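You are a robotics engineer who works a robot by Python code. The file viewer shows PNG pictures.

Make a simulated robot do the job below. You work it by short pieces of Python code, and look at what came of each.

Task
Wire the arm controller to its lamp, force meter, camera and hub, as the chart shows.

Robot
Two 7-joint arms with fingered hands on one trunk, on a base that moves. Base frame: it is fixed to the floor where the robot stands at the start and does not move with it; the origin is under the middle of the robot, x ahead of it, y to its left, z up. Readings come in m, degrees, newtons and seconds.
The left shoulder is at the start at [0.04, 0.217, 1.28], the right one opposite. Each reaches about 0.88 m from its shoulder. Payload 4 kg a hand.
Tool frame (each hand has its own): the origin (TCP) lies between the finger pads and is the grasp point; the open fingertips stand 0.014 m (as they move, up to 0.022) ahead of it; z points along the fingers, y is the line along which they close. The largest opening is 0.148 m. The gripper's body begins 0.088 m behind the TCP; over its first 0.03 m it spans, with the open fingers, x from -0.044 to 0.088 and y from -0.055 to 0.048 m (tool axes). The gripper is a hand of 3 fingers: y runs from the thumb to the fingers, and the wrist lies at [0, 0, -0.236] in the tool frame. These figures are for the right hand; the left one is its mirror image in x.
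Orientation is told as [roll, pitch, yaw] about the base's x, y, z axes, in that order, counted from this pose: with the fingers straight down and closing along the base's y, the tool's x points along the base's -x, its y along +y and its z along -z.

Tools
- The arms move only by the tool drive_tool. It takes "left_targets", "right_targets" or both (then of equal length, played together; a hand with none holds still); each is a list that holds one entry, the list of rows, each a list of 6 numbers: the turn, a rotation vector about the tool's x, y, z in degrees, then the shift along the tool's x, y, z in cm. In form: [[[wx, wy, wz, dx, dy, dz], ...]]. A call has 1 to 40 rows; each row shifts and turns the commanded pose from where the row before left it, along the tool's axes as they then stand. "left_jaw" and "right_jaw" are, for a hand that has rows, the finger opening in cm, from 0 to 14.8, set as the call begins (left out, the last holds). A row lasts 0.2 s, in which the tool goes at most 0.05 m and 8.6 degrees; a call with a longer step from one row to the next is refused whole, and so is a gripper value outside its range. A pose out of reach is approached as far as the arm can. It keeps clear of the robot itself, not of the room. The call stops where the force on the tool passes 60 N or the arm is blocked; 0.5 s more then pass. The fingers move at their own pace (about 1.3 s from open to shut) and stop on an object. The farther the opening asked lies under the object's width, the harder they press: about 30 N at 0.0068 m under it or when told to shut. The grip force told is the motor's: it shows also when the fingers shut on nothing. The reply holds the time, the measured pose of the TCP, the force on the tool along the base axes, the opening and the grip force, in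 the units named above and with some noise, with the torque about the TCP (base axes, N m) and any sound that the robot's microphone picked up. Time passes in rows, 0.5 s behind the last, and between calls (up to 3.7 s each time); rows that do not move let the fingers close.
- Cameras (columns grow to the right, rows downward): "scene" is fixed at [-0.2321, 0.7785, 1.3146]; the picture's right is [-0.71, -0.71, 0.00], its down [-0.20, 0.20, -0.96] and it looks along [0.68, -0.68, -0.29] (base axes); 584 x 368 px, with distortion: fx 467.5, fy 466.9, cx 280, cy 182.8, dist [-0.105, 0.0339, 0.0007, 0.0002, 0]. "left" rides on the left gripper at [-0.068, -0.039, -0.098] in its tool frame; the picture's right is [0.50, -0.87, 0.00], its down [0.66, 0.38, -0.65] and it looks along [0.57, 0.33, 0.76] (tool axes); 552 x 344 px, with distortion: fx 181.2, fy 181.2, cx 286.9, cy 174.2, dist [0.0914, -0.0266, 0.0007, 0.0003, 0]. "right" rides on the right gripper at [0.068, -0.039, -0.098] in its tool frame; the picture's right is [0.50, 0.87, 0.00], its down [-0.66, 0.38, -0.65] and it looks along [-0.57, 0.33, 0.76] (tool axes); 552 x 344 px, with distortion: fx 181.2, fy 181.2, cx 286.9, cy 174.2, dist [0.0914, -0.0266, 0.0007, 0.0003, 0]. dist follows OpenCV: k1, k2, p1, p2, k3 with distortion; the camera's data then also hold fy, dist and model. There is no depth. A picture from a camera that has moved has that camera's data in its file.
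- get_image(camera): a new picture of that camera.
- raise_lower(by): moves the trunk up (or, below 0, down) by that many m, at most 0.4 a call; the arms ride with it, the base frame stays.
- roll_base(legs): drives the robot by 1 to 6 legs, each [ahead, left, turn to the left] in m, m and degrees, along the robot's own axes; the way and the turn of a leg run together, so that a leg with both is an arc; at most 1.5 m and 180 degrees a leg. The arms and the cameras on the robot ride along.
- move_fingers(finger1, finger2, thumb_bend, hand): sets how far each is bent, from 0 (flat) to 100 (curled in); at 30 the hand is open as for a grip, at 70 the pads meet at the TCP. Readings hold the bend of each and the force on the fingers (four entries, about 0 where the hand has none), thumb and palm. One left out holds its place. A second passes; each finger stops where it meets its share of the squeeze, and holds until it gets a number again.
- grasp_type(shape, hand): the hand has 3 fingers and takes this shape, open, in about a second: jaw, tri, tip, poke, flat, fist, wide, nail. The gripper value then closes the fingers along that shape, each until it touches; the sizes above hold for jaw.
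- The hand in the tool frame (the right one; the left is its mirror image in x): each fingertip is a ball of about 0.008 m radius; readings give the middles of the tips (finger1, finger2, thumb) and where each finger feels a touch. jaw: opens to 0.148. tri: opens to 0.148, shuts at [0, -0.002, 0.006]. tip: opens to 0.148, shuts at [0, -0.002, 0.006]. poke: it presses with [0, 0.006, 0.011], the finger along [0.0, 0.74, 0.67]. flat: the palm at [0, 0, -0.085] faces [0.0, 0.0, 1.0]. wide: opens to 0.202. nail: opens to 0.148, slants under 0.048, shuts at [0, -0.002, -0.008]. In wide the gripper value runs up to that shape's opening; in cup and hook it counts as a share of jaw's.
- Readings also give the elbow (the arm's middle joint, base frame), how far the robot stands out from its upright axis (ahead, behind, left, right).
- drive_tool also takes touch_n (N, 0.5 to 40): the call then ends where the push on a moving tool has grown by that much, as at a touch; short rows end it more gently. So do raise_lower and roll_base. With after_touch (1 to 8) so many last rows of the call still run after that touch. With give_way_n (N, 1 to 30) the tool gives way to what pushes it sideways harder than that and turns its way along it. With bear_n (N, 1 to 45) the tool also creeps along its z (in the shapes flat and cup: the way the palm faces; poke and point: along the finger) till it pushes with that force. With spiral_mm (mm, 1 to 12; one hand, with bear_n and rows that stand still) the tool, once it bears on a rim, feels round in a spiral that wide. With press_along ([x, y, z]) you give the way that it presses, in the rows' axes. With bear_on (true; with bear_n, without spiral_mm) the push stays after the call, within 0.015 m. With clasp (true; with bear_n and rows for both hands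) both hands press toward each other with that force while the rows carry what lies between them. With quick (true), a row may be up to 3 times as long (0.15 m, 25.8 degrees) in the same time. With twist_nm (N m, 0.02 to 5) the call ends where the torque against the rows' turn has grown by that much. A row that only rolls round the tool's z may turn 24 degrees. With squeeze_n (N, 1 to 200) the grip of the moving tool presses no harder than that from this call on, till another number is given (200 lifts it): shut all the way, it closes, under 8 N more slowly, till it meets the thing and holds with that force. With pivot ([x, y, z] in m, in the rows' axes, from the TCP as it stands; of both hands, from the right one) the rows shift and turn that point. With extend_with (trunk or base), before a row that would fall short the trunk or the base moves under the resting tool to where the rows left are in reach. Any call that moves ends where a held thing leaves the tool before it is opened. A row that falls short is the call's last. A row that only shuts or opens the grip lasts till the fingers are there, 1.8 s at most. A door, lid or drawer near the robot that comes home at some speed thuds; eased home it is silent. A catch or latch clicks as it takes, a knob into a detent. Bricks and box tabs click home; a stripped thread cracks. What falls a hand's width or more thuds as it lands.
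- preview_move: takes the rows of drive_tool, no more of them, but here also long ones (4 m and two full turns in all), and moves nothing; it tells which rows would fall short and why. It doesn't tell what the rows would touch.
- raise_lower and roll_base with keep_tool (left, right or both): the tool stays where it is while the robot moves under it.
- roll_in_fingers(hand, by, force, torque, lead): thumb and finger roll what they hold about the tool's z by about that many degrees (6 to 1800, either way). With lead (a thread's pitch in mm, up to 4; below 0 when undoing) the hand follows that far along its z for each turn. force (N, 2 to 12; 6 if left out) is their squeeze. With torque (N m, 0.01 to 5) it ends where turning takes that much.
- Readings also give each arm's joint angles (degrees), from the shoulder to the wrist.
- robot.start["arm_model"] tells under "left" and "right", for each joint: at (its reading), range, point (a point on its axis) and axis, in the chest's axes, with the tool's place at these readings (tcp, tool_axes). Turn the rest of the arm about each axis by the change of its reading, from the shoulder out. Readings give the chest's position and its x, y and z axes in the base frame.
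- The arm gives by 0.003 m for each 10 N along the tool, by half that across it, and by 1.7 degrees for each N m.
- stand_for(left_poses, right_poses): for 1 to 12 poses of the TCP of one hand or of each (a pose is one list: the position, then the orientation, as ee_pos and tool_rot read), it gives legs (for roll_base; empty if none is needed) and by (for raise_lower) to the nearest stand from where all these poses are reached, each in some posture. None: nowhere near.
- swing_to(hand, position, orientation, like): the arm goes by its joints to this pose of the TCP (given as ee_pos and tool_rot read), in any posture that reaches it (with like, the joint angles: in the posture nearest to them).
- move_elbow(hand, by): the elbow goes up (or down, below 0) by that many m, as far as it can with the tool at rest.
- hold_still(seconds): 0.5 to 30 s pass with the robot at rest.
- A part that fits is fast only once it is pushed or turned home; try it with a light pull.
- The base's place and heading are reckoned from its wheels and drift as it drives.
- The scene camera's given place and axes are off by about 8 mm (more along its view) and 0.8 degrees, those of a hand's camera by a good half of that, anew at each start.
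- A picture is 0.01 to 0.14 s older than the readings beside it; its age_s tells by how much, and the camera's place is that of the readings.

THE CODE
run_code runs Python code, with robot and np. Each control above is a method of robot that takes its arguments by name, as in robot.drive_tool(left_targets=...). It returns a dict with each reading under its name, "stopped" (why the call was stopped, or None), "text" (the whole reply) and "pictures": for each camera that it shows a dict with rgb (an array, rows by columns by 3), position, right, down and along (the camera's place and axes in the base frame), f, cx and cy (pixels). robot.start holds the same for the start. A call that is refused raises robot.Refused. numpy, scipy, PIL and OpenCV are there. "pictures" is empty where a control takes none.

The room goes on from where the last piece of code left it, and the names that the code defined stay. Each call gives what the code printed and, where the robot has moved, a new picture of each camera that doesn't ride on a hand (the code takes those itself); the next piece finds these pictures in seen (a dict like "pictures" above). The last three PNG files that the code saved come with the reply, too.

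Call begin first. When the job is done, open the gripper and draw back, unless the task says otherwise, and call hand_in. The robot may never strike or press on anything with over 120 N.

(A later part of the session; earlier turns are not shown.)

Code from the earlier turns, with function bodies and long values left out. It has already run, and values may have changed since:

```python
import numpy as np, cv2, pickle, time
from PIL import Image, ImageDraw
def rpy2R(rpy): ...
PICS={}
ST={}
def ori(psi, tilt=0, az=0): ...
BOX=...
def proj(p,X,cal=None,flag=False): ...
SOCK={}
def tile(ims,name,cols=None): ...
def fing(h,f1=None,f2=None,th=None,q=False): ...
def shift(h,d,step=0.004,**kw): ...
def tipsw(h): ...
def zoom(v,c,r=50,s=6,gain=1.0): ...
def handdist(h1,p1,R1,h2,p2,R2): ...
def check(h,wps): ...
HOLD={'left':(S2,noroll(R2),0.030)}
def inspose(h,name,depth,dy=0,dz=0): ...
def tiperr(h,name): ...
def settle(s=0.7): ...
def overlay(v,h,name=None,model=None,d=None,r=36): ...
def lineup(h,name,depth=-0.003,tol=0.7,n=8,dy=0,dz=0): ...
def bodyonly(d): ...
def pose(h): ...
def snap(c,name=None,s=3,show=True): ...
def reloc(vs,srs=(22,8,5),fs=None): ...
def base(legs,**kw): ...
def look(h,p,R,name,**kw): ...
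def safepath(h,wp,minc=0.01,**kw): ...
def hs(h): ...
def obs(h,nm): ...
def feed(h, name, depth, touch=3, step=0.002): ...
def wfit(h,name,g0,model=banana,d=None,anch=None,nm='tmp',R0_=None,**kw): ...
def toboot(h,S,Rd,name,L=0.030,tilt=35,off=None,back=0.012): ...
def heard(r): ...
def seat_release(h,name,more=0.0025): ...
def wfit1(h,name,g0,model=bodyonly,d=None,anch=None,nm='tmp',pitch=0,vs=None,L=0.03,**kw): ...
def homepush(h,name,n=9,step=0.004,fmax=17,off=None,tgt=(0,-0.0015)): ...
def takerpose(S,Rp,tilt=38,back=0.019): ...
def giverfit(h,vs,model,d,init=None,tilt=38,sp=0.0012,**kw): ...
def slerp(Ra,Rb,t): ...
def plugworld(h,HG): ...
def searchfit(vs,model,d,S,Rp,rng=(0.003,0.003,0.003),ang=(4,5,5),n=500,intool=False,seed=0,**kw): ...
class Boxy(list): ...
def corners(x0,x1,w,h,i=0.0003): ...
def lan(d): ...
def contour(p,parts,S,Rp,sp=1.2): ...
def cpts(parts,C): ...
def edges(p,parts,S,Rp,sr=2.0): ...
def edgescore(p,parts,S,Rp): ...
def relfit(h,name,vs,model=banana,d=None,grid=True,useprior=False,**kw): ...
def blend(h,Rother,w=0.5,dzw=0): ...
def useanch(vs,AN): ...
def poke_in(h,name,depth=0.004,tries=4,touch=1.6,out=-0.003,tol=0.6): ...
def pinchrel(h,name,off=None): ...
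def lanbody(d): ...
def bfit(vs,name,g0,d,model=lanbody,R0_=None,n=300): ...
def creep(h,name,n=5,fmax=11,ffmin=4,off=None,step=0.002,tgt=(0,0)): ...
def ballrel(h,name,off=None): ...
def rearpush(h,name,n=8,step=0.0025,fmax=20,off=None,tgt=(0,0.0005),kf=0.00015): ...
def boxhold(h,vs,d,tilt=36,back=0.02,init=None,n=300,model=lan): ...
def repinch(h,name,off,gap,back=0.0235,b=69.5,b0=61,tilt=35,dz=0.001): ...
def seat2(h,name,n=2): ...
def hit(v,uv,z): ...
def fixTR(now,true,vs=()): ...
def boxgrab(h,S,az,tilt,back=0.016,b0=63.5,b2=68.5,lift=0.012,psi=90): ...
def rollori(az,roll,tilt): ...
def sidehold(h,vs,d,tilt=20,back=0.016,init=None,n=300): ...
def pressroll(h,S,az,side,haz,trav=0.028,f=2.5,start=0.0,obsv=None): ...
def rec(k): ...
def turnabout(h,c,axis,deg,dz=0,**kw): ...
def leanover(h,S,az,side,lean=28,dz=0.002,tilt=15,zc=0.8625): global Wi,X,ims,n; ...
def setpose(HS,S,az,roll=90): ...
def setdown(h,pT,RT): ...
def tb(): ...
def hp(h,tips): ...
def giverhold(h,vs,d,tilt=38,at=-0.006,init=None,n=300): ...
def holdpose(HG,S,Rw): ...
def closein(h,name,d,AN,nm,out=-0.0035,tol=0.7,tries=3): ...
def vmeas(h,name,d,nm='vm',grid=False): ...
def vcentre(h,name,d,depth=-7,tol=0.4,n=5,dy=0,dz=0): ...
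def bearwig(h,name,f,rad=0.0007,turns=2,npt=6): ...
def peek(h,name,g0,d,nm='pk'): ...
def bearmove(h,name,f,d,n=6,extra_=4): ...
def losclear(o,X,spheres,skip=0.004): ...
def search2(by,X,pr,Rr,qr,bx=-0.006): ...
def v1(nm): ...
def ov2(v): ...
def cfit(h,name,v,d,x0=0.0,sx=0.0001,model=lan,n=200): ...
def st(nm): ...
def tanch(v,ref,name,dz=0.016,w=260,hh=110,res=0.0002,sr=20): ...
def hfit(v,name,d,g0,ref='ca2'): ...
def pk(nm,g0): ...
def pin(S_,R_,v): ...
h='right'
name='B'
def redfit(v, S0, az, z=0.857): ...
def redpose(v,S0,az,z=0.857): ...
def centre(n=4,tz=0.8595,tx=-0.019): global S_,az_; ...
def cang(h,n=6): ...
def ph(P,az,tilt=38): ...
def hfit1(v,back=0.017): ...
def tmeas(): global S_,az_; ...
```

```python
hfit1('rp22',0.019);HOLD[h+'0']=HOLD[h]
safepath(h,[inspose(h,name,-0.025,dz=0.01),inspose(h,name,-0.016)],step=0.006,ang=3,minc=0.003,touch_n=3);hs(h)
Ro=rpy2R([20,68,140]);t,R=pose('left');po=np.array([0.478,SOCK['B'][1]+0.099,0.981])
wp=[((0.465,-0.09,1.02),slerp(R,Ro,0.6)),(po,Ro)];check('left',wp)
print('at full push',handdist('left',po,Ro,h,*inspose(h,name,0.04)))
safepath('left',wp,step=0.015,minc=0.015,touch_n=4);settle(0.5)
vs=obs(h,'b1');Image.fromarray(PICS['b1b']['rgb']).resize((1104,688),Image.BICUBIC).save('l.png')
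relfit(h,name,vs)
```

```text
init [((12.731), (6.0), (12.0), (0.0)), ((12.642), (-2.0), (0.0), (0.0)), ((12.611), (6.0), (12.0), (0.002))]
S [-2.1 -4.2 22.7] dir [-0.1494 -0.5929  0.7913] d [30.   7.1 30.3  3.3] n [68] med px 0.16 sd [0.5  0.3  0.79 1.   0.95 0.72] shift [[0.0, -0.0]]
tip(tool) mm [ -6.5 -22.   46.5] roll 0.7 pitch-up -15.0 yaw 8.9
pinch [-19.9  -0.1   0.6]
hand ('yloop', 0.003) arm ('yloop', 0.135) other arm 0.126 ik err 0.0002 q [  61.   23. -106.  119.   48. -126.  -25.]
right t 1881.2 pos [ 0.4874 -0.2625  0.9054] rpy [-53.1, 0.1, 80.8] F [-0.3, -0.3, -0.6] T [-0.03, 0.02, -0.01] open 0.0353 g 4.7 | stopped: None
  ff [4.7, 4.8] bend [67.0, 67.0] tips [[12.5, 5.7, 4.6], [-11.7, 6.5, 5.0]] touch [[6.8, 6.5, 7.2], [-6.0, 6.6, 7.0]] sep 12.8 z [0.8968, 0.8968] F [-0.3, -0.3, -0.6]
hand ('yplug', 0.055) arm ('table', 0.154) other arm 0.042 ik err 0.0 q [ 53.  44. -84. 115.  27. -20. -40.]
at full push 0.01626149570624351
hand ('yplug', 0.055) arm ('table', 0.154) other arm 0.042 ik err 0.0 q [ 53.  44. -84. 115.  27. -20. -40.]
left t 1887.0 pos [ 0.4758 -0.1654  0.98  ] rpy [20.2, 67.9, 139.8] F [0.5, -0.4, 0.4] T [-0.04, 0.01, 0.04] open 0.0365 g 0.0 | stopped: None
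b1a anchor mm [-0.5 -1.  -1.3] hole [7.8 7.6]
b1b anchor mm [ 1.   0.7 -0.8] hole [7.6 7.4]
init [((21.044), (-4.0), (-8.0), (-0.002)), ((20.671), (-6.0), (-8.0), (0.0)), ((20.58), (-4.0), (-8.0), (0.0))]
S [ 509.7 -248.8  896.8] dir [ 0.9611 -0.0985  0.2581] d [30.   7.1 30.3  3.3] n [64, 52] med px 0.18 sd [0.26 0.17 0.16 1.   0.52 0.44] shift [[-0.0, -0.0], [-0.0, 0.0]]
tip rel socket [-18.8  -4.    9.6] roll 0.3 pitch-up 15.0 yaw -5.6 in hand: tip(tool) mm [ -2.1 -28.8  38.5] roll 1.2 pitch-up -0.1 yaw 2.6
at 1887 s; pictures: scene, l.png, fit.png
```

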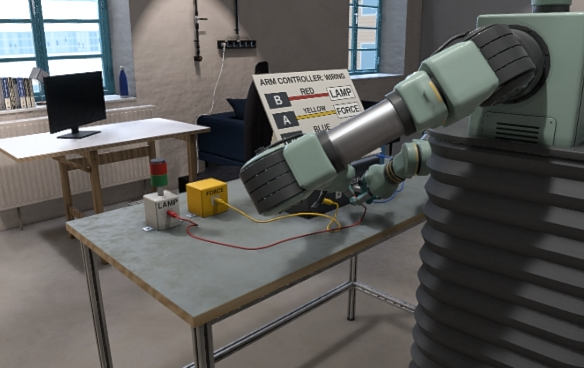

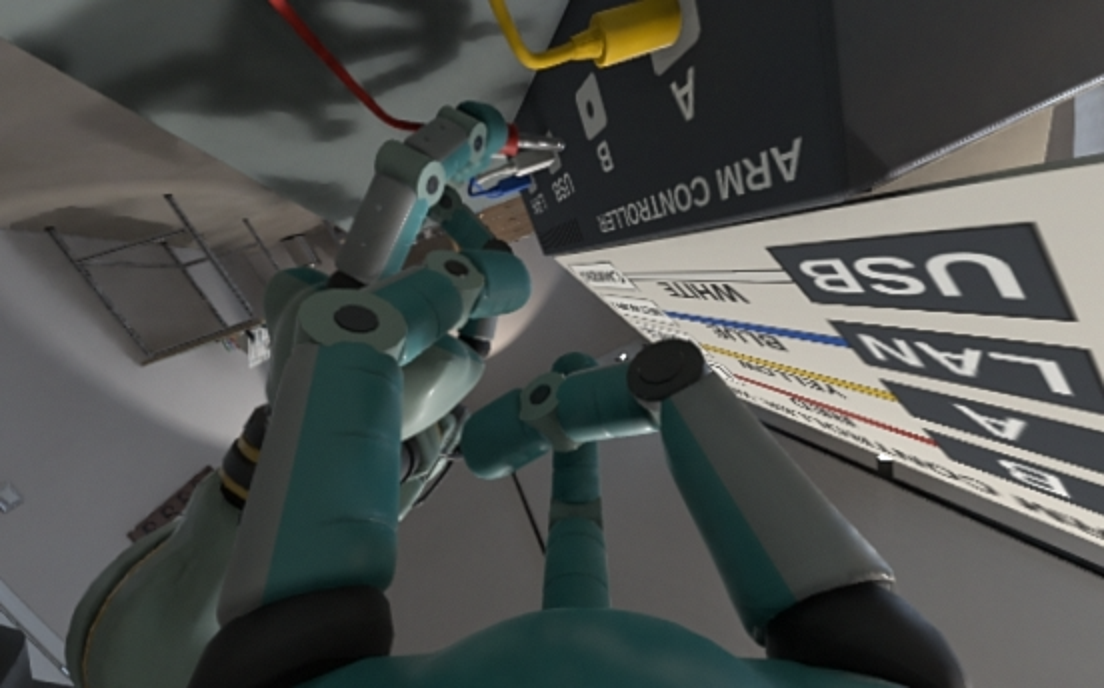

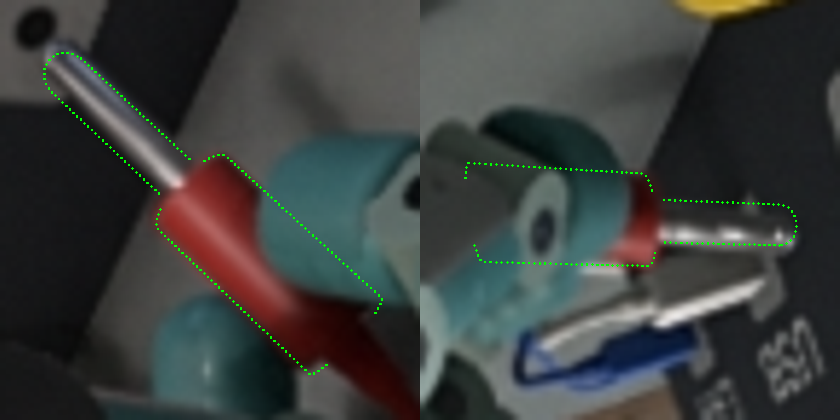

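```python
safepath(h,[inspose(h,name,-0.015)],step=0.004,ang=2,minc=0.003,touch_n=3);lineup(h,name,-0.014);settle(0.5);hs(h)
vs=obs(h,'b2');relfit(h,name,vs)
```

```text
hand ('yloop', 0.004) arm ('yloop', 0.137) other arm 0.037 ik err 0.0 q [  70.   27. -104.  118.   58. -105.  -43.]
right t 1889.9 pos [ 0.4929 -0.2618  0.9063] rpy [-38.3, 0.1, 86.5] F [0.2, 0.2, 0.3] T [-0.03, 0.0, -0.01] open 0.0351 g 4.8 | stopped: None
[[-0.8, 1.2, -1.1], [-0.9, 0.0, -0.9], [-1.6, 0.7, 0.6], [1.1, -1.0, -0.0], [-0.9, 0.7, -0.3], [1.0, 0.4, 1.3], [-0.9, -1.6, -1.4], [-0.7, -0.3, -0.3]]
  ff [4.7, 4.7] bend [67.0, 67.0] tips [[11.4, 6.3, 5.9], [-11.7, 6.5, 5.0]] touch [[7.4, 6.6, 6.7], [-5.7, 6.4, 7.2]] sep 13.1 z [0.8991, 0.8988] F [0.2, -0.6, -0.6]
b2a anchor mm [ 0.1 -1.3 -0.7] hole [7.6 7.4]
b2b anchor mm [ 1.   0.7 -0.8] hole [7.4 7.6]
init [((23.546), (-2.0), (-2.0), (0.002)), ((22.788), (-2.0), (-2.0), (0.0)), ((22.511), (-4.0), (-2.0), (0.002))]
S [ 514.7 -248.4  895.5] dir [ 0.9962 -0.0707  0.0513] d [30.   7.1 30.3  3.3] n [62, 60] med px 0.18 sd [0.19 0.18 0.16 1.   0.4  0.44] shift [[0.0, 0.0], [0.1, 0.0]]
tip rel socket [-12.8  -2.8   2.2] roll 1.2 pitch-up 2.9 yaw -3.8 in hand: tip(tool) mm [  0.  -30.8  37.8] roll 1.3 pitch-up 2.7 yaw -1.2
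at 1895 s; pictures: scene, fit.png
```

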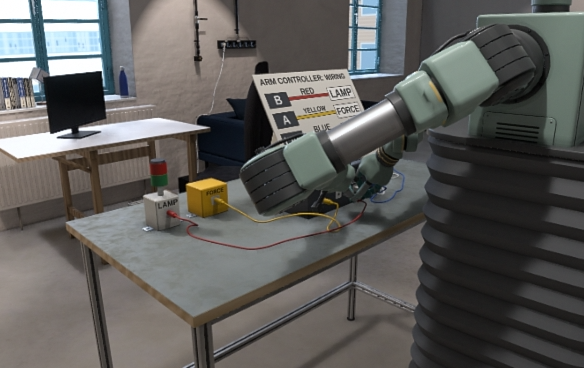

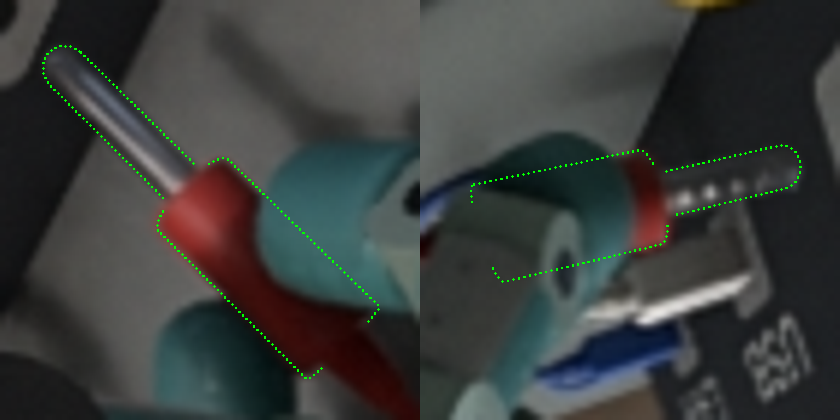

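```python
lineup(h,name,-0.006,n=5);settle(0.5)
vs=obs(h,'b3');relfit(h,name,vs)
Image.fromarray(np.hstack([overlay(v,h,name,r=30) for v in vs])).save('ov.png')
```

```text
[[-6.8, -2.8, 2.2], [1.9, 2.1, 1.8], [-0.5, -0.8, -1.7], [-0.9, -0.8, -1.2], [0.3, 0.1, -0.2]]
b3a anchor mm [ 0.6 -1.3 -0.4] hole [7.8 7.4]
b3b anchor mm [ 1.1  0.7 -0.9] hole [7.6 7.6]
init [((24.779), (-2.0), (0.0), (0.0)), ((24.176), (-2.0), (0.0), (-0.002)), ((22.969), (-4.0), (0.0), (0.0))]
S [ 521.2 -248.3  895. ] dir [ 0.9998 -0.0165  0.0138] d [30.   7.1 30.3  3.3] n [71, 66] med px 0.19 sd [0.18 0.18 0.16 1.   0.33 0.41] shift [[0.0, 0.0], [0.0, 0.0]]
tip rel socket [-6.2 -1.1  0.6] roll 1.2 pitch-up 0.8 yaw -0.6 in hand: tip(tool) mm [  1.3 -30.3  37.1] roll 1.3 pitch-up 3.5 yaw -1.9
at 1899 s; pictures: scene, fit.png, ov.png
```

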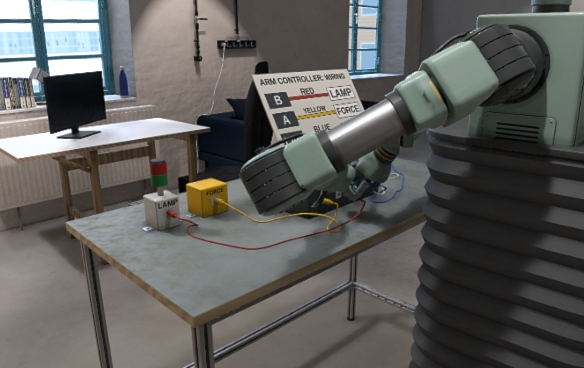

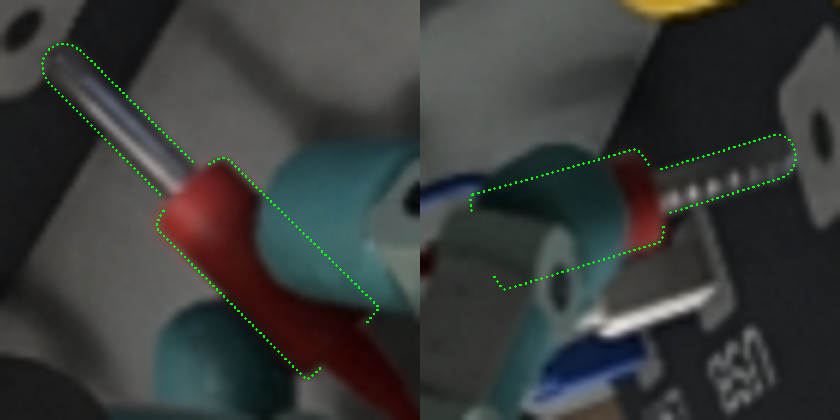

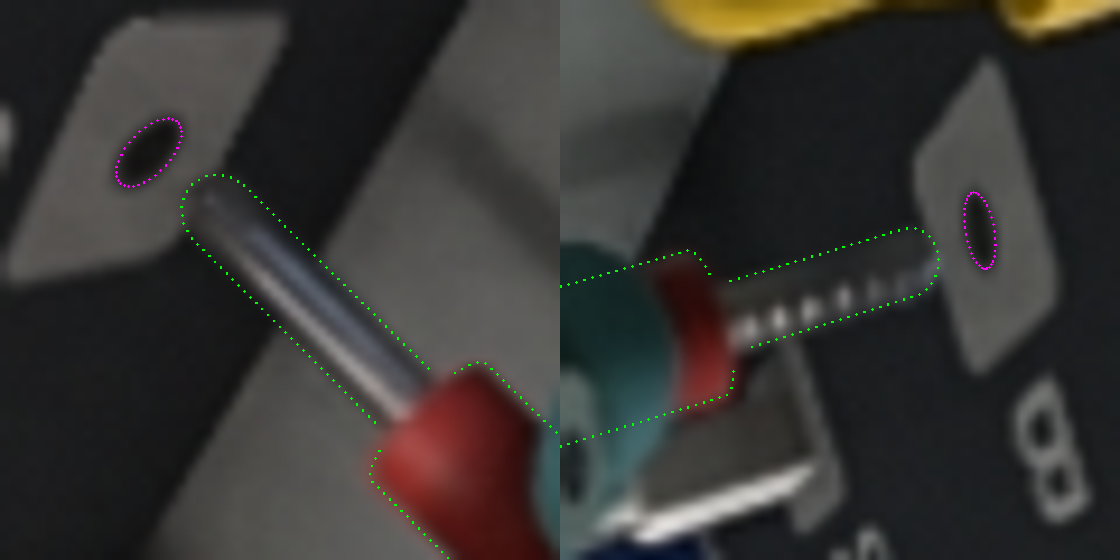

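```python
AN=[PICS[v]['anch'] for v in vs]
lineup(h,name,-0.003,n=3)
r=feed(h,name,0.005,touch=2.5,step=0.001)
if not r['stopped']: r=feed(h,name,0.012,touch=3,step=0.001)
hs(h)
vs=obs(h,'b4');useanch(vs,AN)
Image.fromarray(np.hstack([overlay(v,h,name,r=30) for v in vs])).save('ov.png')
```

```text
[[-3.2, -1.1, 0.6], [1.6, 0.5, -0.6], [-0.2, -1.9, -0.7]]
tip [ 5.2 -0.2 -0.3] F [0.06, -0.27, 0.14] ff [4.8, 4.6]
tip [11.1  0.  -0. ] F [-1.19, -0.52, -0.21] ff [5.1, 4.8]
  ff [5.1, 4.8] bend [67.0, 67.0] tips [[11.4, 6.3, 5.9], [-11.7, 6.5, 5.0]] touch [[5.9, 7.7, 7.2], [-6.1, 8.0, 7.2]] sep 12.0 z [0.8983, 0.8981] F [-1.8, 0.5, 0.1]
at 1906 s; pictures: scene, ov.png
```

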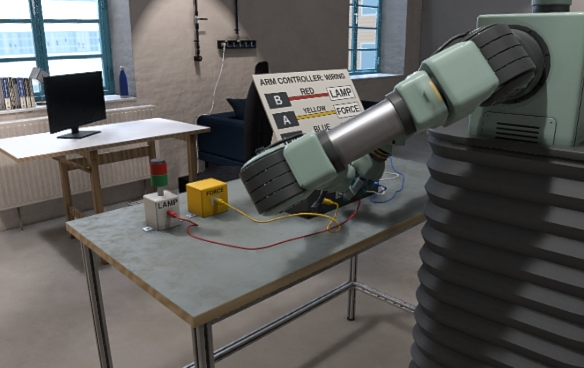

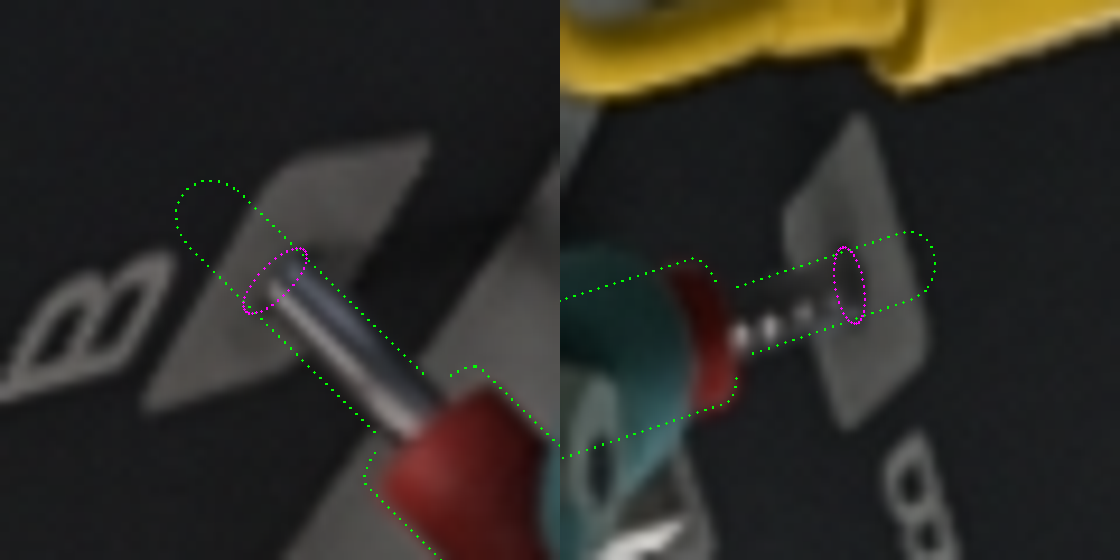

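```python
r=feed(h,name,0.020,touch=2.5,step=0.001);hs(h)
S_,R_=wfit(h,name,0.0303-tiperr(h,name)[0]/1000+0.002,anch=AN,nm='b5')
print(pinchrel(h,name,AN[0]).round(1))
```

```text
>> ['stopped in row 6 (right hand): the force on the tool changed by as much as was asked; the commanded pose now l']
tip [13.5 -1.  -0.2] F [-2.42, 0.22, 0.22] ff [5.0, 4.9]
  ff [5.0, 4.9] bend [67.0, 67.0] tips [[11.9, 7.6, 4.9], [-11.9, 8.1, 4.5]] touch [[6.2, 8.9, 6.4], [-6.2, 8.7, 7.6]] sep 12.5 z [0.8984, 0.8975] F [-2.3, 0.6, 0.4]
shoulder [-18.    0.3  -0.3] roll -0.0 pitch-up 0.6 yaw -1.0
[-35.7  -1.5   2.7]
at 1908 s; pictures: scene, fit.png
```

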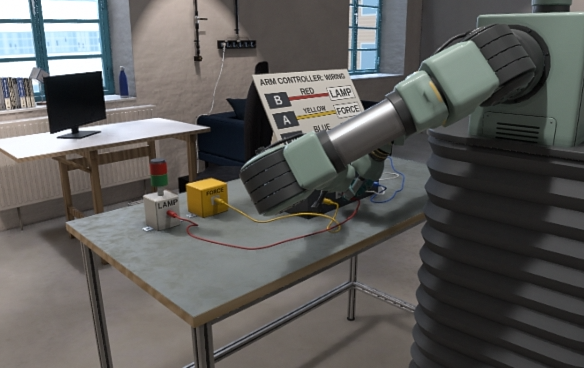

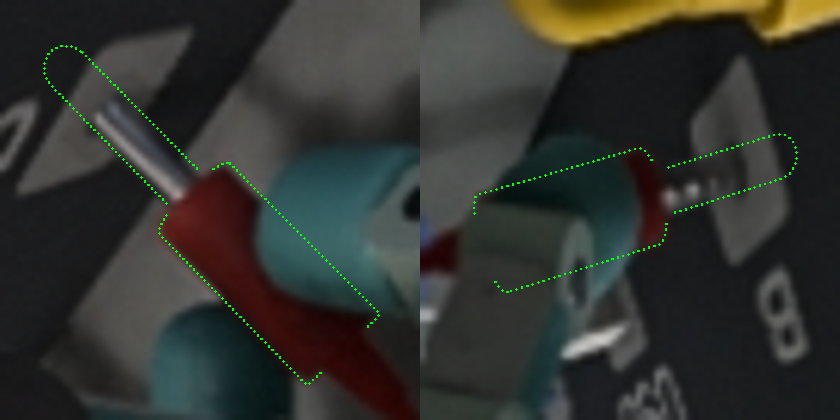

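```python
bearwig(h,name,3.6,rad=0.0005)
S_,R_=wfit(h,name,0.016,anch=AN,nm='b5')
print(pinchrel(h,name,AN[0]).round(1))
```

```text
bear 3.6 None [] moved [0.5 0.2 0. ] F [-3.41, 0.11, 0.18]
  ff [5.2, 5.0] bend [67.0, 67.0] tips [[11.9, 7.6, 4.9], [-11.9, 8.1, 4.5]] touch [[7.0, 8.7, 7.6], [-5.0, 8.9, 7.3]] sep 12.0 z [0.8975, 0.8977] F [-3.1, 0.2, -0.2]
shoulder [-18.    0.5  -0.4] roll -0.0 pitch-up 0.9 yaw -0.6
[-35.   -2.3   2.3]
at 1912 s; pictures: scene, fit.png
```

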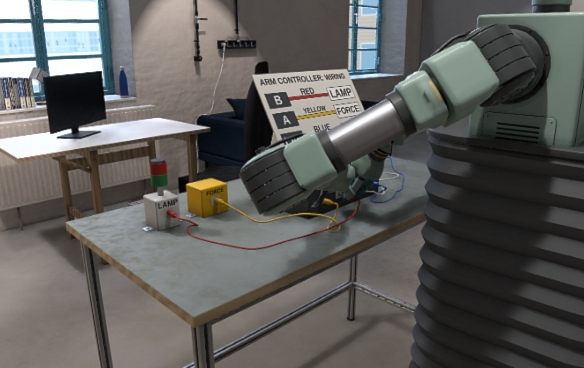

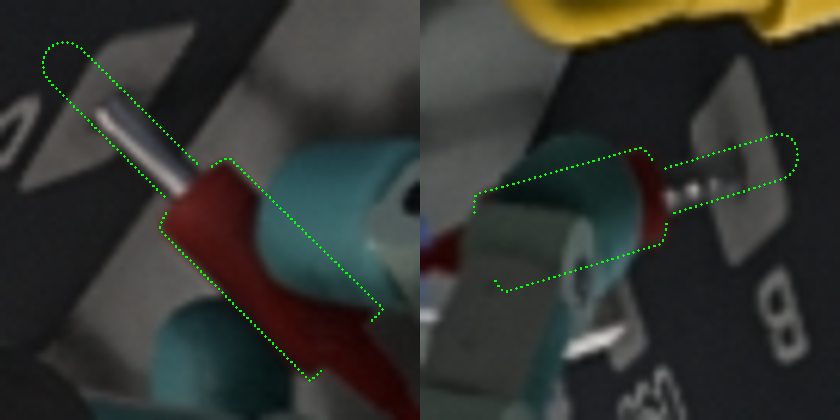

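```python
shift(h,[-0.0015,0,0],step=0.001,q=True);settle(0.5);print(ST[h+'_mean force'])
fing(h,62,62);settle(0.5)
S_,R_=wfit(h,name,0.018,anch=AN,nm='b6')
```

```text
[-0.92, -0.19, -0.19]
bend [62.0, 62.0, 100.0] tips [[19.8, 11.9, 5.3], [-19.0, 12.3, 5.7], [0.4, 28.1, -38.6]] ff [0.0, 0.1, 0.0, 0.1, 0.0, 0.0] g 0.1 F [-0.2, 0.1, 0.0] None
shoulder [-18.    0.5  -0.6] roll -0.1 pitch-up -0.2 yaw -3.3
at 1915 s; pictures: scene, fit.png
```

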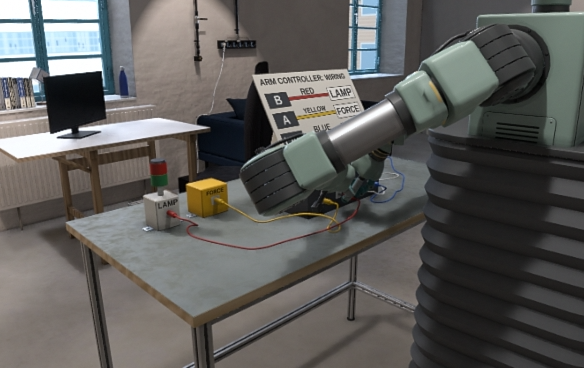

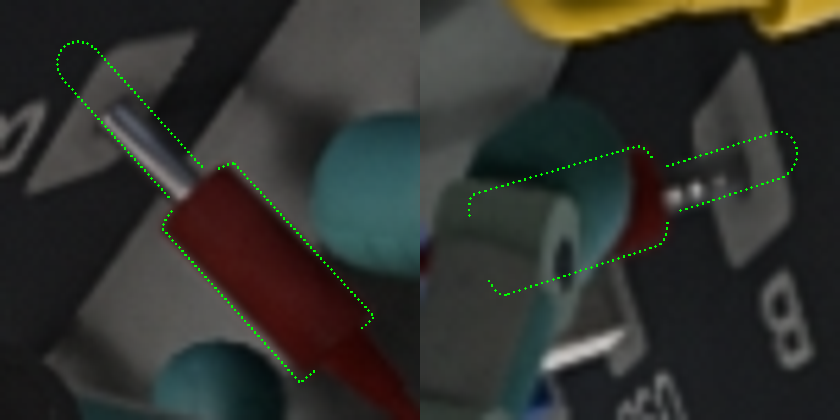

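```python
toboot(h,S_,R_,name,L=0.030,off=AN[0],back=0.010);settle(0.5);hs(h)
S2,R2_=wfit(h,name,0.018,anch=AN,nm='b7')
print('tips rel socket',((tipsw(h)[:2]+AN[0]-SOCK[name])*1000).round(1).tolist(),'boot',((S2-R2_[:,0]*0.04-SOCK[name])*1000).round(1))
tile([zoom(v,proj(PICS[v],SOCK[name]+[-0.04,0,0]),r=50,s=5,gain=1.8) for v in('b7a','b7b')],'z.png',2)
```

```text
fine [np.float64(0.3)] err mm [ 0.11  0.27 -0.17] deg 0.18
  ff [0.0, 0.1] bend [62.0, 62.0] tips [[19.8, 11.9, 5.3], [-19.0, 12.3, 5.7]] touch None sep None z [None, None] F [-0.5, -0.5, 0.0]
shoulder [-16.9   0.1  -0.6] roll -0.2 pitch-up 0.8 yaw -0.8
tips rel socket [[-66.6, -16.4, -4.4], [-66.6, 22.4, -4.9]] boot [-56.9   1.   -1.2]
at 1918 s; pictures: scene, fit.png, z.png
```

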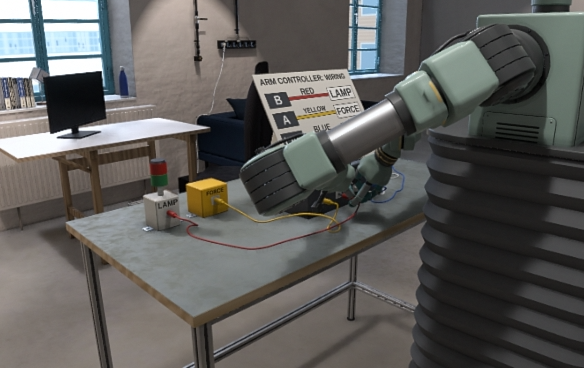

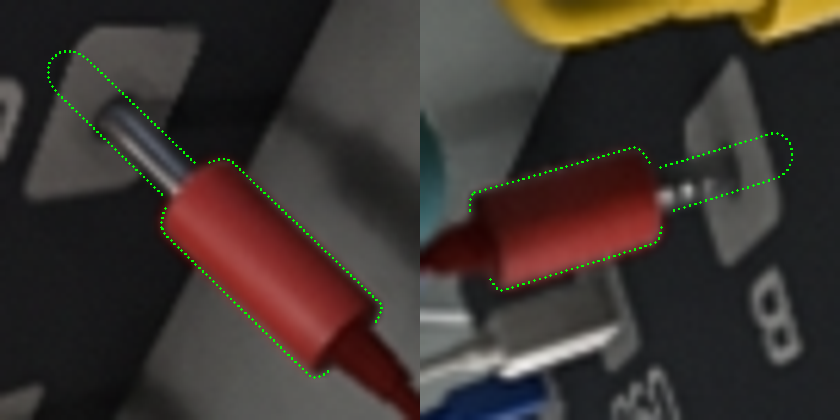

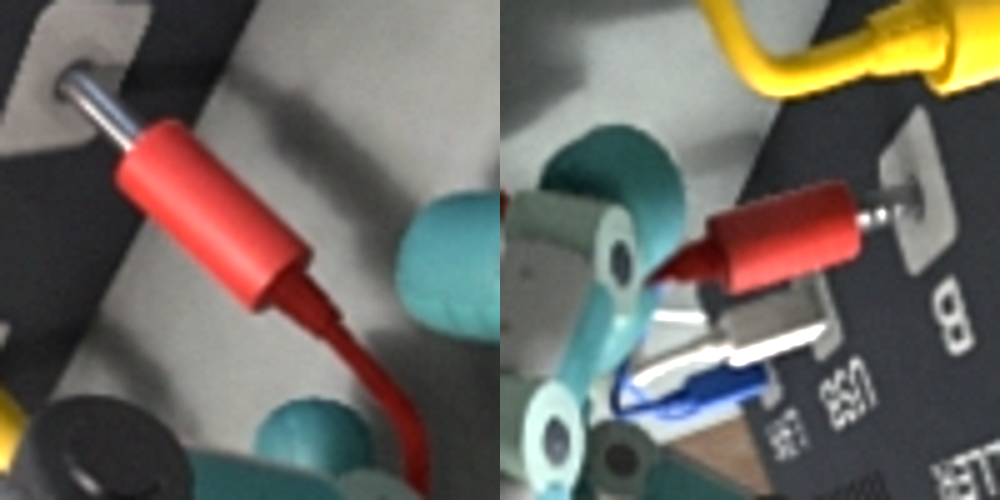

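```python
toboot(h,S2,R2_,name,L=0.030,off=AN[0],back=0.010);settle(0.5)
print('tips rel socket',((tipsw(h)[:2]+AN[0]-SOCK[name])*1000).round(1).tolist())
fing(h,73,73);hs(h);settle(0.5);print(ST[h+'_mean force'],pinchrel(h,name,AN[0]).round(1))
S3,R3=wfit(h,name,0.017,anch=AN,nm='b8')
tile([zoom(v,proj(PICS[v],SOCK[name]+[-0.04,0,0]),r=50,s=5,gain=1.8) for v in('b8a','b8b')],'z.png',2)
```

```text
fine [np.float64(1.0)] err mm [ 0.26 -0.73 -0.67] deg 0.18
tips rel socket [[-65.4, -19.8, -6.1], [-65.4, 19.0, -6.6]]
bend [71.0, 71.0, 100.0] tips [[6.7, 1.5, 5.2], [-6.3, 1.7, 4.4], [0.4, 28.1, -38.6]] ff [3.8, 3.1, 0.1, 0.0, 0.1, 0.0] g 3.4 F [-3.8, 0.1, -0.6] None
  ff [3.8, 3.1] bend [71.0, 71.0] tips [[6.7, 1.5, 5.2], [-6.3, 1.7, 4.4]] touch [[3.1, -1.6, 6.3], [-3.8, -2.9, 5.7]] sep 7.0 z [0.8969, 0.8981] F [-3.8, 0.1, -0.6]
[-3.42, 0.27, -0.09] [-55.9   0.1   2.2]
shoulder [-15.4   0.1   0.8] roll -0.2 pitch-up -1.6 yaw -0.3
at 1921 s; pictures: scene, fit.png, z.png
```

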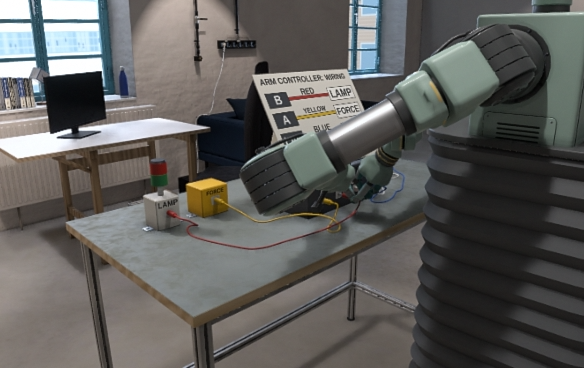

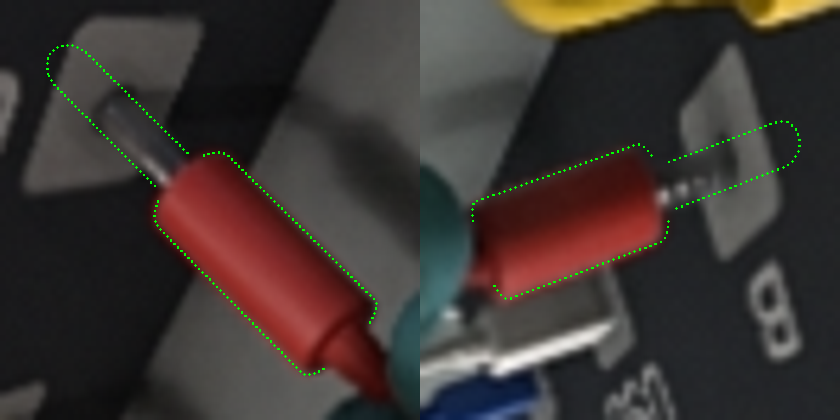

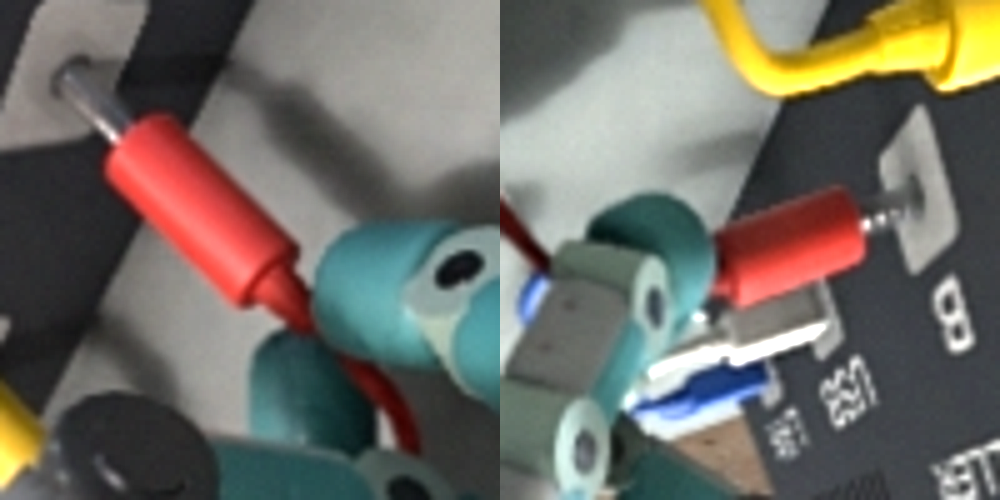

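```python
hd=homepush(h,name,n=3,off=AN[0]);hs(h)
S3,R3=wfit1(h,name,0.010,anch=AN[0],nm='b9');snap('left','b9b',show=False)
tile([zoom(v,proj(PICS[v],SOCK[name]+[-0.03,0,0]),r=50,s=5,gain=1.8) for v in('b9','b9b')],'z.png',2)
```

```text
[-56.   -0.2  -1.9] F [-2.9, 0.43, -0.79] ff [3.4, 2.9, 0.0] []
[-53.    0.6  -2.3] F [-6.31, 0.58, 0.24] ff [4.3, 3.9, 0.0] []
[-49.1   0.5  -1.8] F [-9.69, 0.52, 0.24] ff [5.1, 4.7, 0.0] []
  ff [5.1, 4.7] bend [70.0, 70.0] tips [[7.7, 4.0, 5.1], [-7.5, 3.4, 4.9]] touch [[2.6, 0.2, 5.2], [-2.3, 0.7, 6.0]] sep 5.0 z [0.8974, 0.8965] F [-10.1, 0.1, 0.5]
shoulder [-9.6  0.3 -0.1] roll -0.1 pitch-up 0.2 yaw -0.9
at 1925 s; pictures: scene, fit.png, z.png
```

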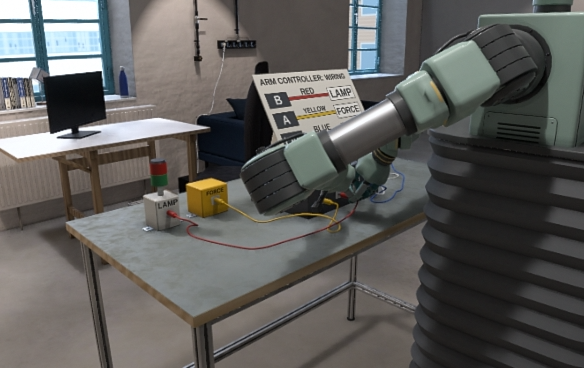

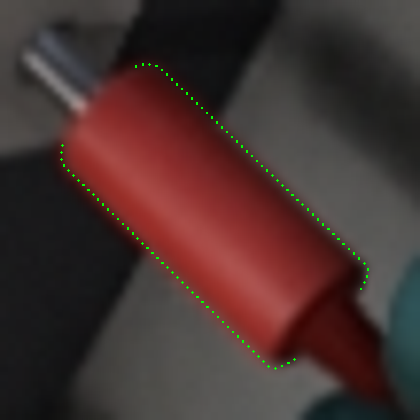

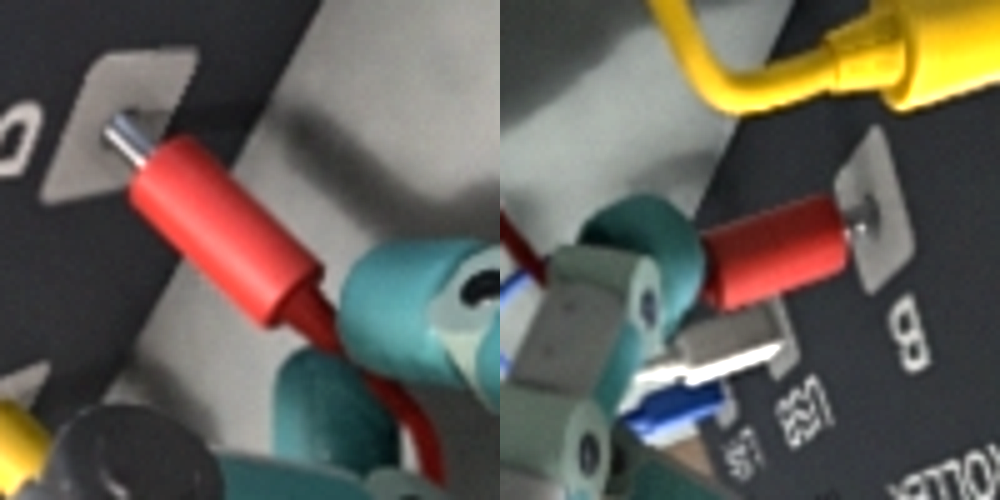

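```python
hd=homepush(h,name,n=5,step=0.0035,off=AN[0],fmax=15);hs(h)
S3,R3=wfit1(h,name,0.003,anch=AN[0],nm='b10');snap('left','b10b',show=False)
tile([zoom(v,proj(PICS[v],SOCK[name]+[-0.02,0,0]),r=50,s=5,gain=1.8) for v in('b10','b10b')],'z.png',2)
```

```text
[-47.9   0.8  -4.8] F [-11.63, 0.07, -2.83] ff [6.5, 5.6, 0.0] []
[-46.2   0.2  -2.3] F [-14.02, 0.01, -3.94] ff [7.9, 6.8, 0.0] []
[-44.7  -0.5  -1.3] F [-16.81, 0.4, -3.63] ff [8.7, 7.9, 0.0] []
  ff [8.7, 7.9] bend [70.0, 70.0] tips [[8.1, 4.3, 4.7], [-8.2, 5.9, 3.3]] touch [[2.6, 3.1, 4.4], [-3.0, 2.9, 3.9]] sep 5.6 z [0.8969, 0.8975] F [-16.2, -0.5, -3.8]
shoulder [-6.2 -0.2 -0.8] roll -0.1 pitch-up 1.3 yaw -1.4
at 1930 s; pictures: scene, fit.png, z.png
```

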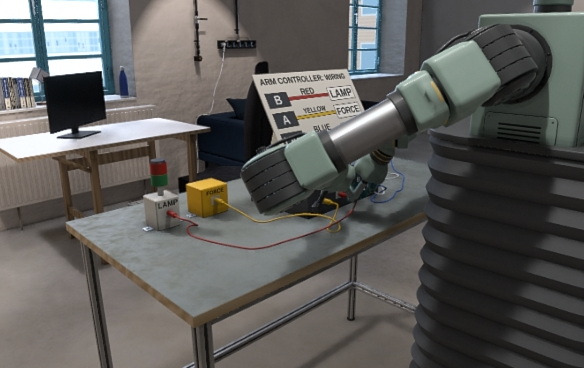

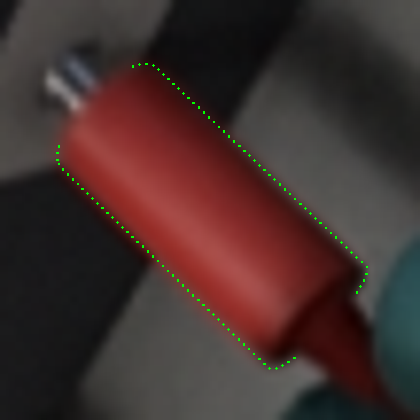

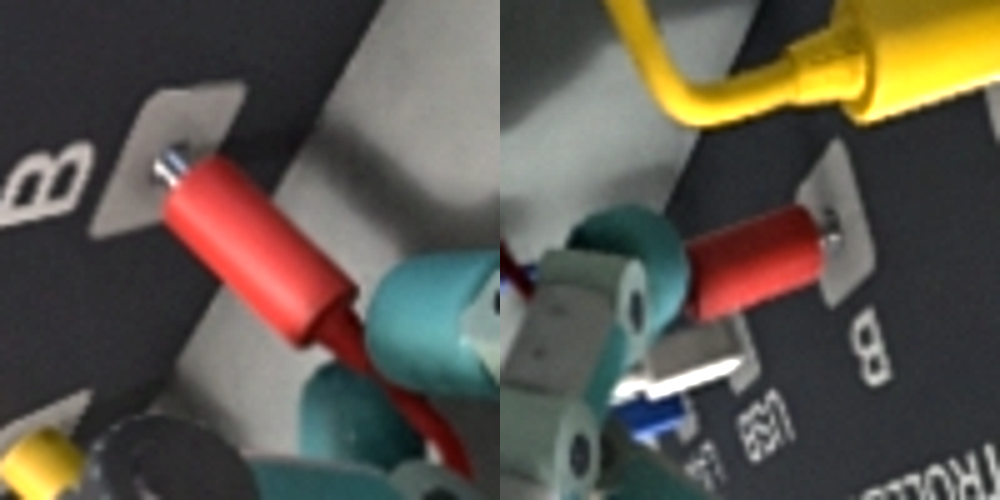

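```python
r=shift(h,[0,0,-0.002],step=0.0007,q=True);hd=heard(r)+heard(settle(0.5));print(ST[h+'_mean force'],hd);hs(h)
S3,R3=wfit1(h,name,0.004,anch=AN[0],nm='b10');snap('left','b10b',show=False)
tile([zoom(v,proj(PICS[v],SOCK[name]+[-0.02,0,0]),r=50,s=5,gain=1.8) for v in('b10','b10b')],'z.png',2)
```

```text
[-13.41, 0.73, -2.41] []
  ff [7.3, 7.2] bend [71.0, 71.0] tips [[9.3, 4.4, 4.1], [-8.0, 3.5, 3.6]] touch [[3.0, 2.0, 3.4], [-3.1, 1.1, 3.0]] sep 6.2 z [0.8962, 0.897] F [-13.1, 1.2, -1.6]
shoulder [-3.7 -0.  -0.5] roll -0.2 pitch-up -0.0 yaw -1.1
at 1931 s; pictures: scene, fit.png, z.png
```

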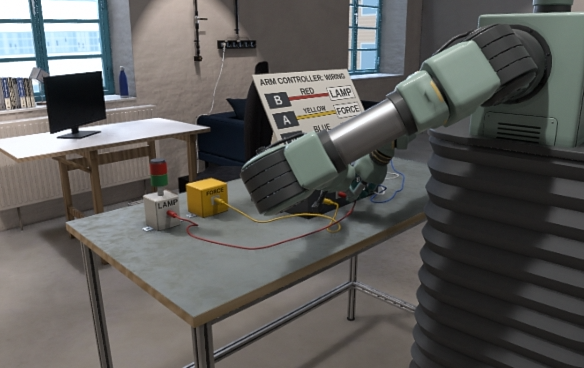

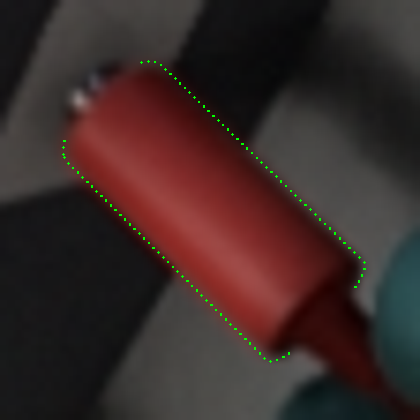

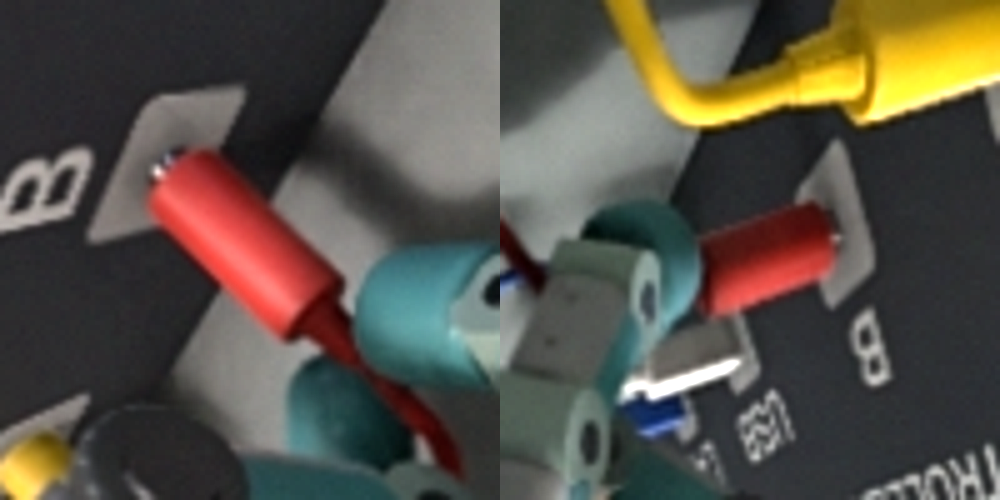

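```python
for i in range(5):
    F=np.array(ST[h+'_mean force']);dz=np.clip(F[2]*0.0005,-0.0013,0.001);dx=0.0022 if F[0]>-15 else 0
    r=shift(h,[dx,np.clip(F[1]*0.0003,-0.0005,0.0005),dz],step=0.001,touch_n=6,q=True);hd=heard(r)+heard(settle(0.5));print(ST[h+'_mean force'],ST[h+'_finger forces'][:2],hd)
    if hd or r['stopped']: break
S3,R3=wfit1(h,name,0.002,anch=AN[0],nm='b11');snap('left','b11b',show=False)
tile([zoom(v,proj(PICS[v],SOCK[name]+[-0.02,0,0]),r=50,s=5,gain=1.8) for v in('b11','b11b')],'z.png',2)
```

```text
>> ['heard: snap']
[-11.51, 0.13, 0.25] [6.9, 6.1] ['heard: snap']
shoulder [0.6 0.7 0.3] roll -0.0 pitch-up -3.7 yaw 0.0
at 1933 s; pictures: scene, fit.png, z.png
```

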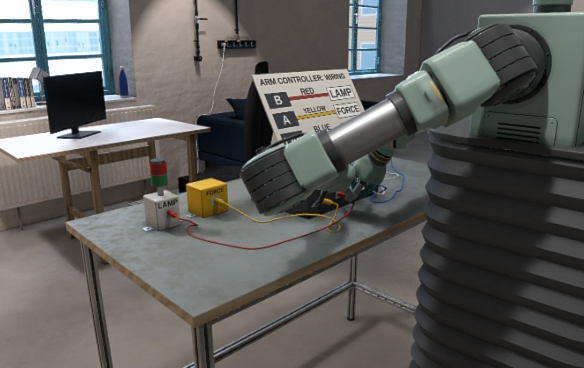

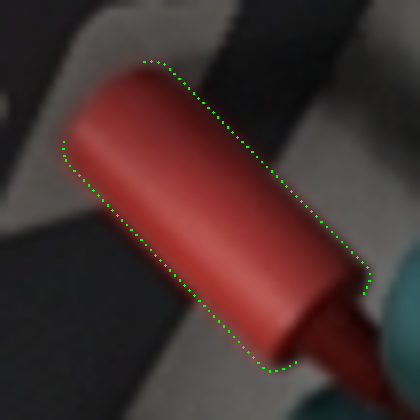

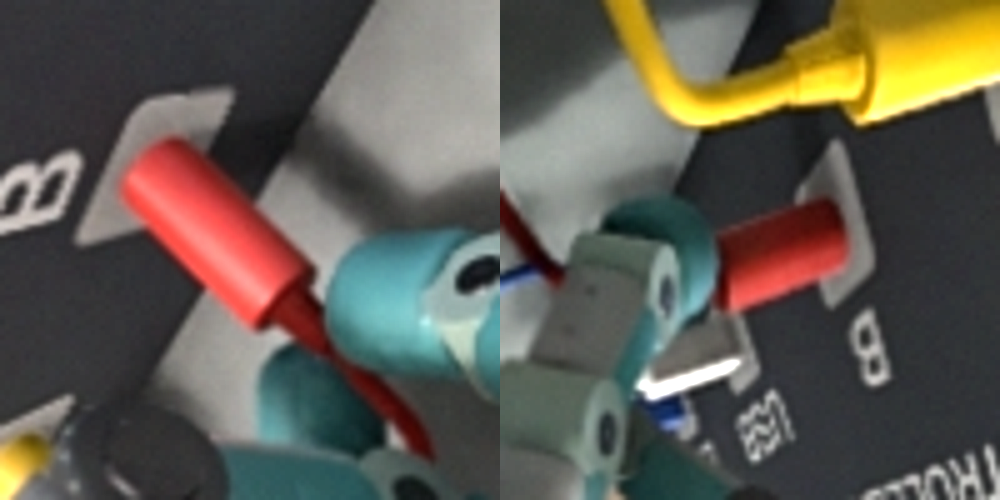

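```python
seat_release(h,name,more=0.0015);hs(h)
S3,R3=wfit(h,name,0.0003,model=bodyonly,anch=AN,nm='b12')
tile([zoom(v,proj(PICS[v],SOCK[name]+[-0.02,0,0]),r=50,s=5,gain=1.8) for v in('b12a','b12b')],'z.png',2)
```

```text
seat F [-13.16, 0.73, 0.09]
  ff [0.0, 0.1] bend [61.0, 61.0] tips [[22.0, 11.5, 5.2], [-22.1, 12.0, 4.3]] touch None sep None z [None, None] F [0.0, 0.3, 0.3]
shoulder [0.7 0.2 0.5] roll 0.2 pitch-up 0.1 yaw -0.8
at 1938 s; pictures: scene, fit.png, z.png
```

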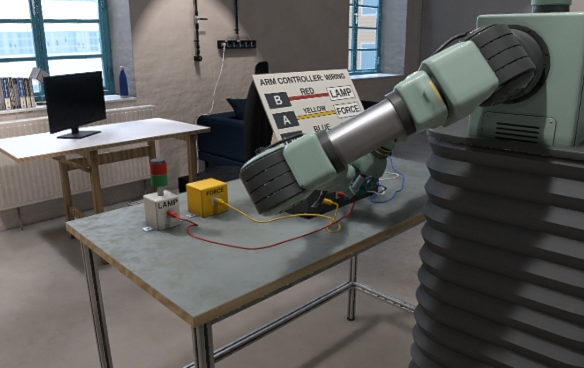

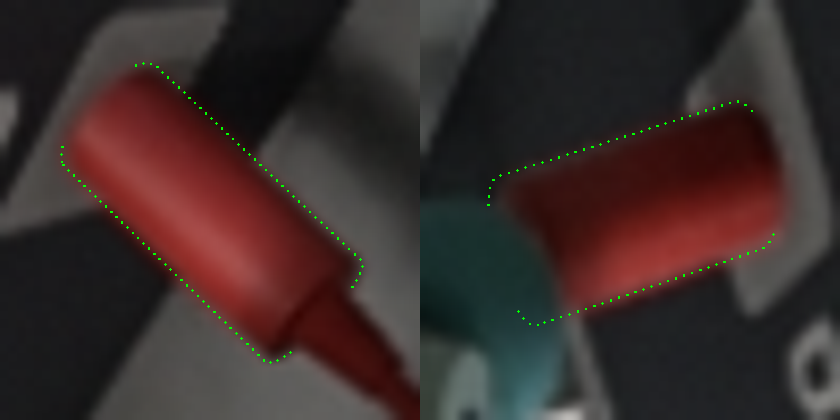

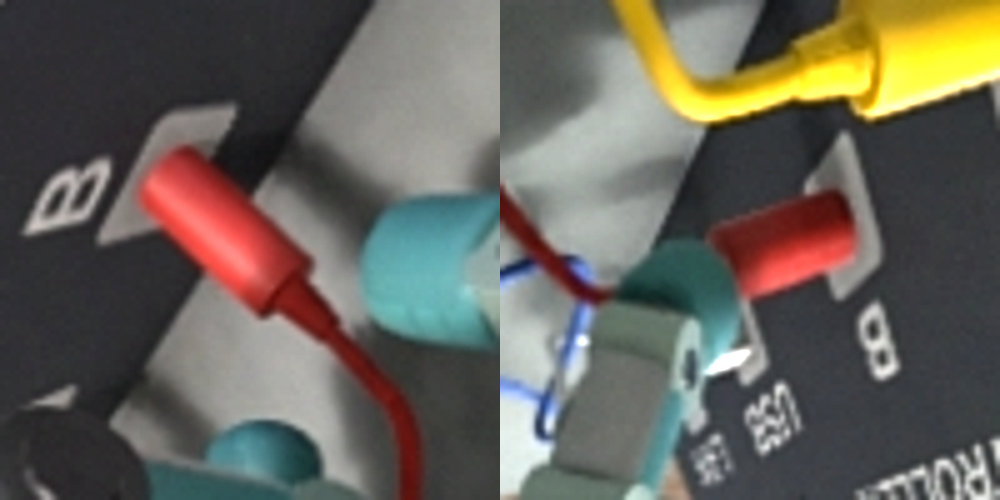

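```python
BOX['rplug']=([0.495,-0.257,0.85],[0.557,-0.239,0.903])
t,R=pose('left');Rl=ori(150,25,-10)
safepath('left',[((0.465,-0.09,1.02),slerp(R,Rl,0.4)),((0.46,-0.04,1.05),Rl)],step=0.015,touch_n=4)
t,R=pose('right')
safepath('right',[(t+[-0.005,0,0.04],R),((0.47,-0.30,0.99),ori(90,25,0))],step=0.012,minc=0.001,touch_n=4);settle(0.5)
snap('right','f1')
```

```text
hand ('yplug', 0.058) arm ('table', 0.164) other arm 0.033 ik err 0.0 q [  96.   35. -101.  129.   92.  -94.   -3.]
left t 1944.8 pos [ 0.4581 -0.0551  1.0491] rpy [-13.0, 21.5, 136.6] F [0.4, -0.1, -0.1] T [0.0, 0.02, 0.0] open 0.0364 g 0.0 | stopped: None
hand ('rplug', 0.008) arm ('ctrl', 0.167) other arm 0.107 ik err 0.0002 q [  84.   39.  -99.  127.   84. -100.  -57.]
right t 1950.1 pos [ 0.465  -0.3171  0.9893] rpy [-24.9, 0.1, 89.2] F [0.4, 0.1, -0.5] T [-0.01, -0.01, -0.01] open 0.0364 g 0.1 | stopped: None
at 1951 s; pictures: scene, f1.png
```

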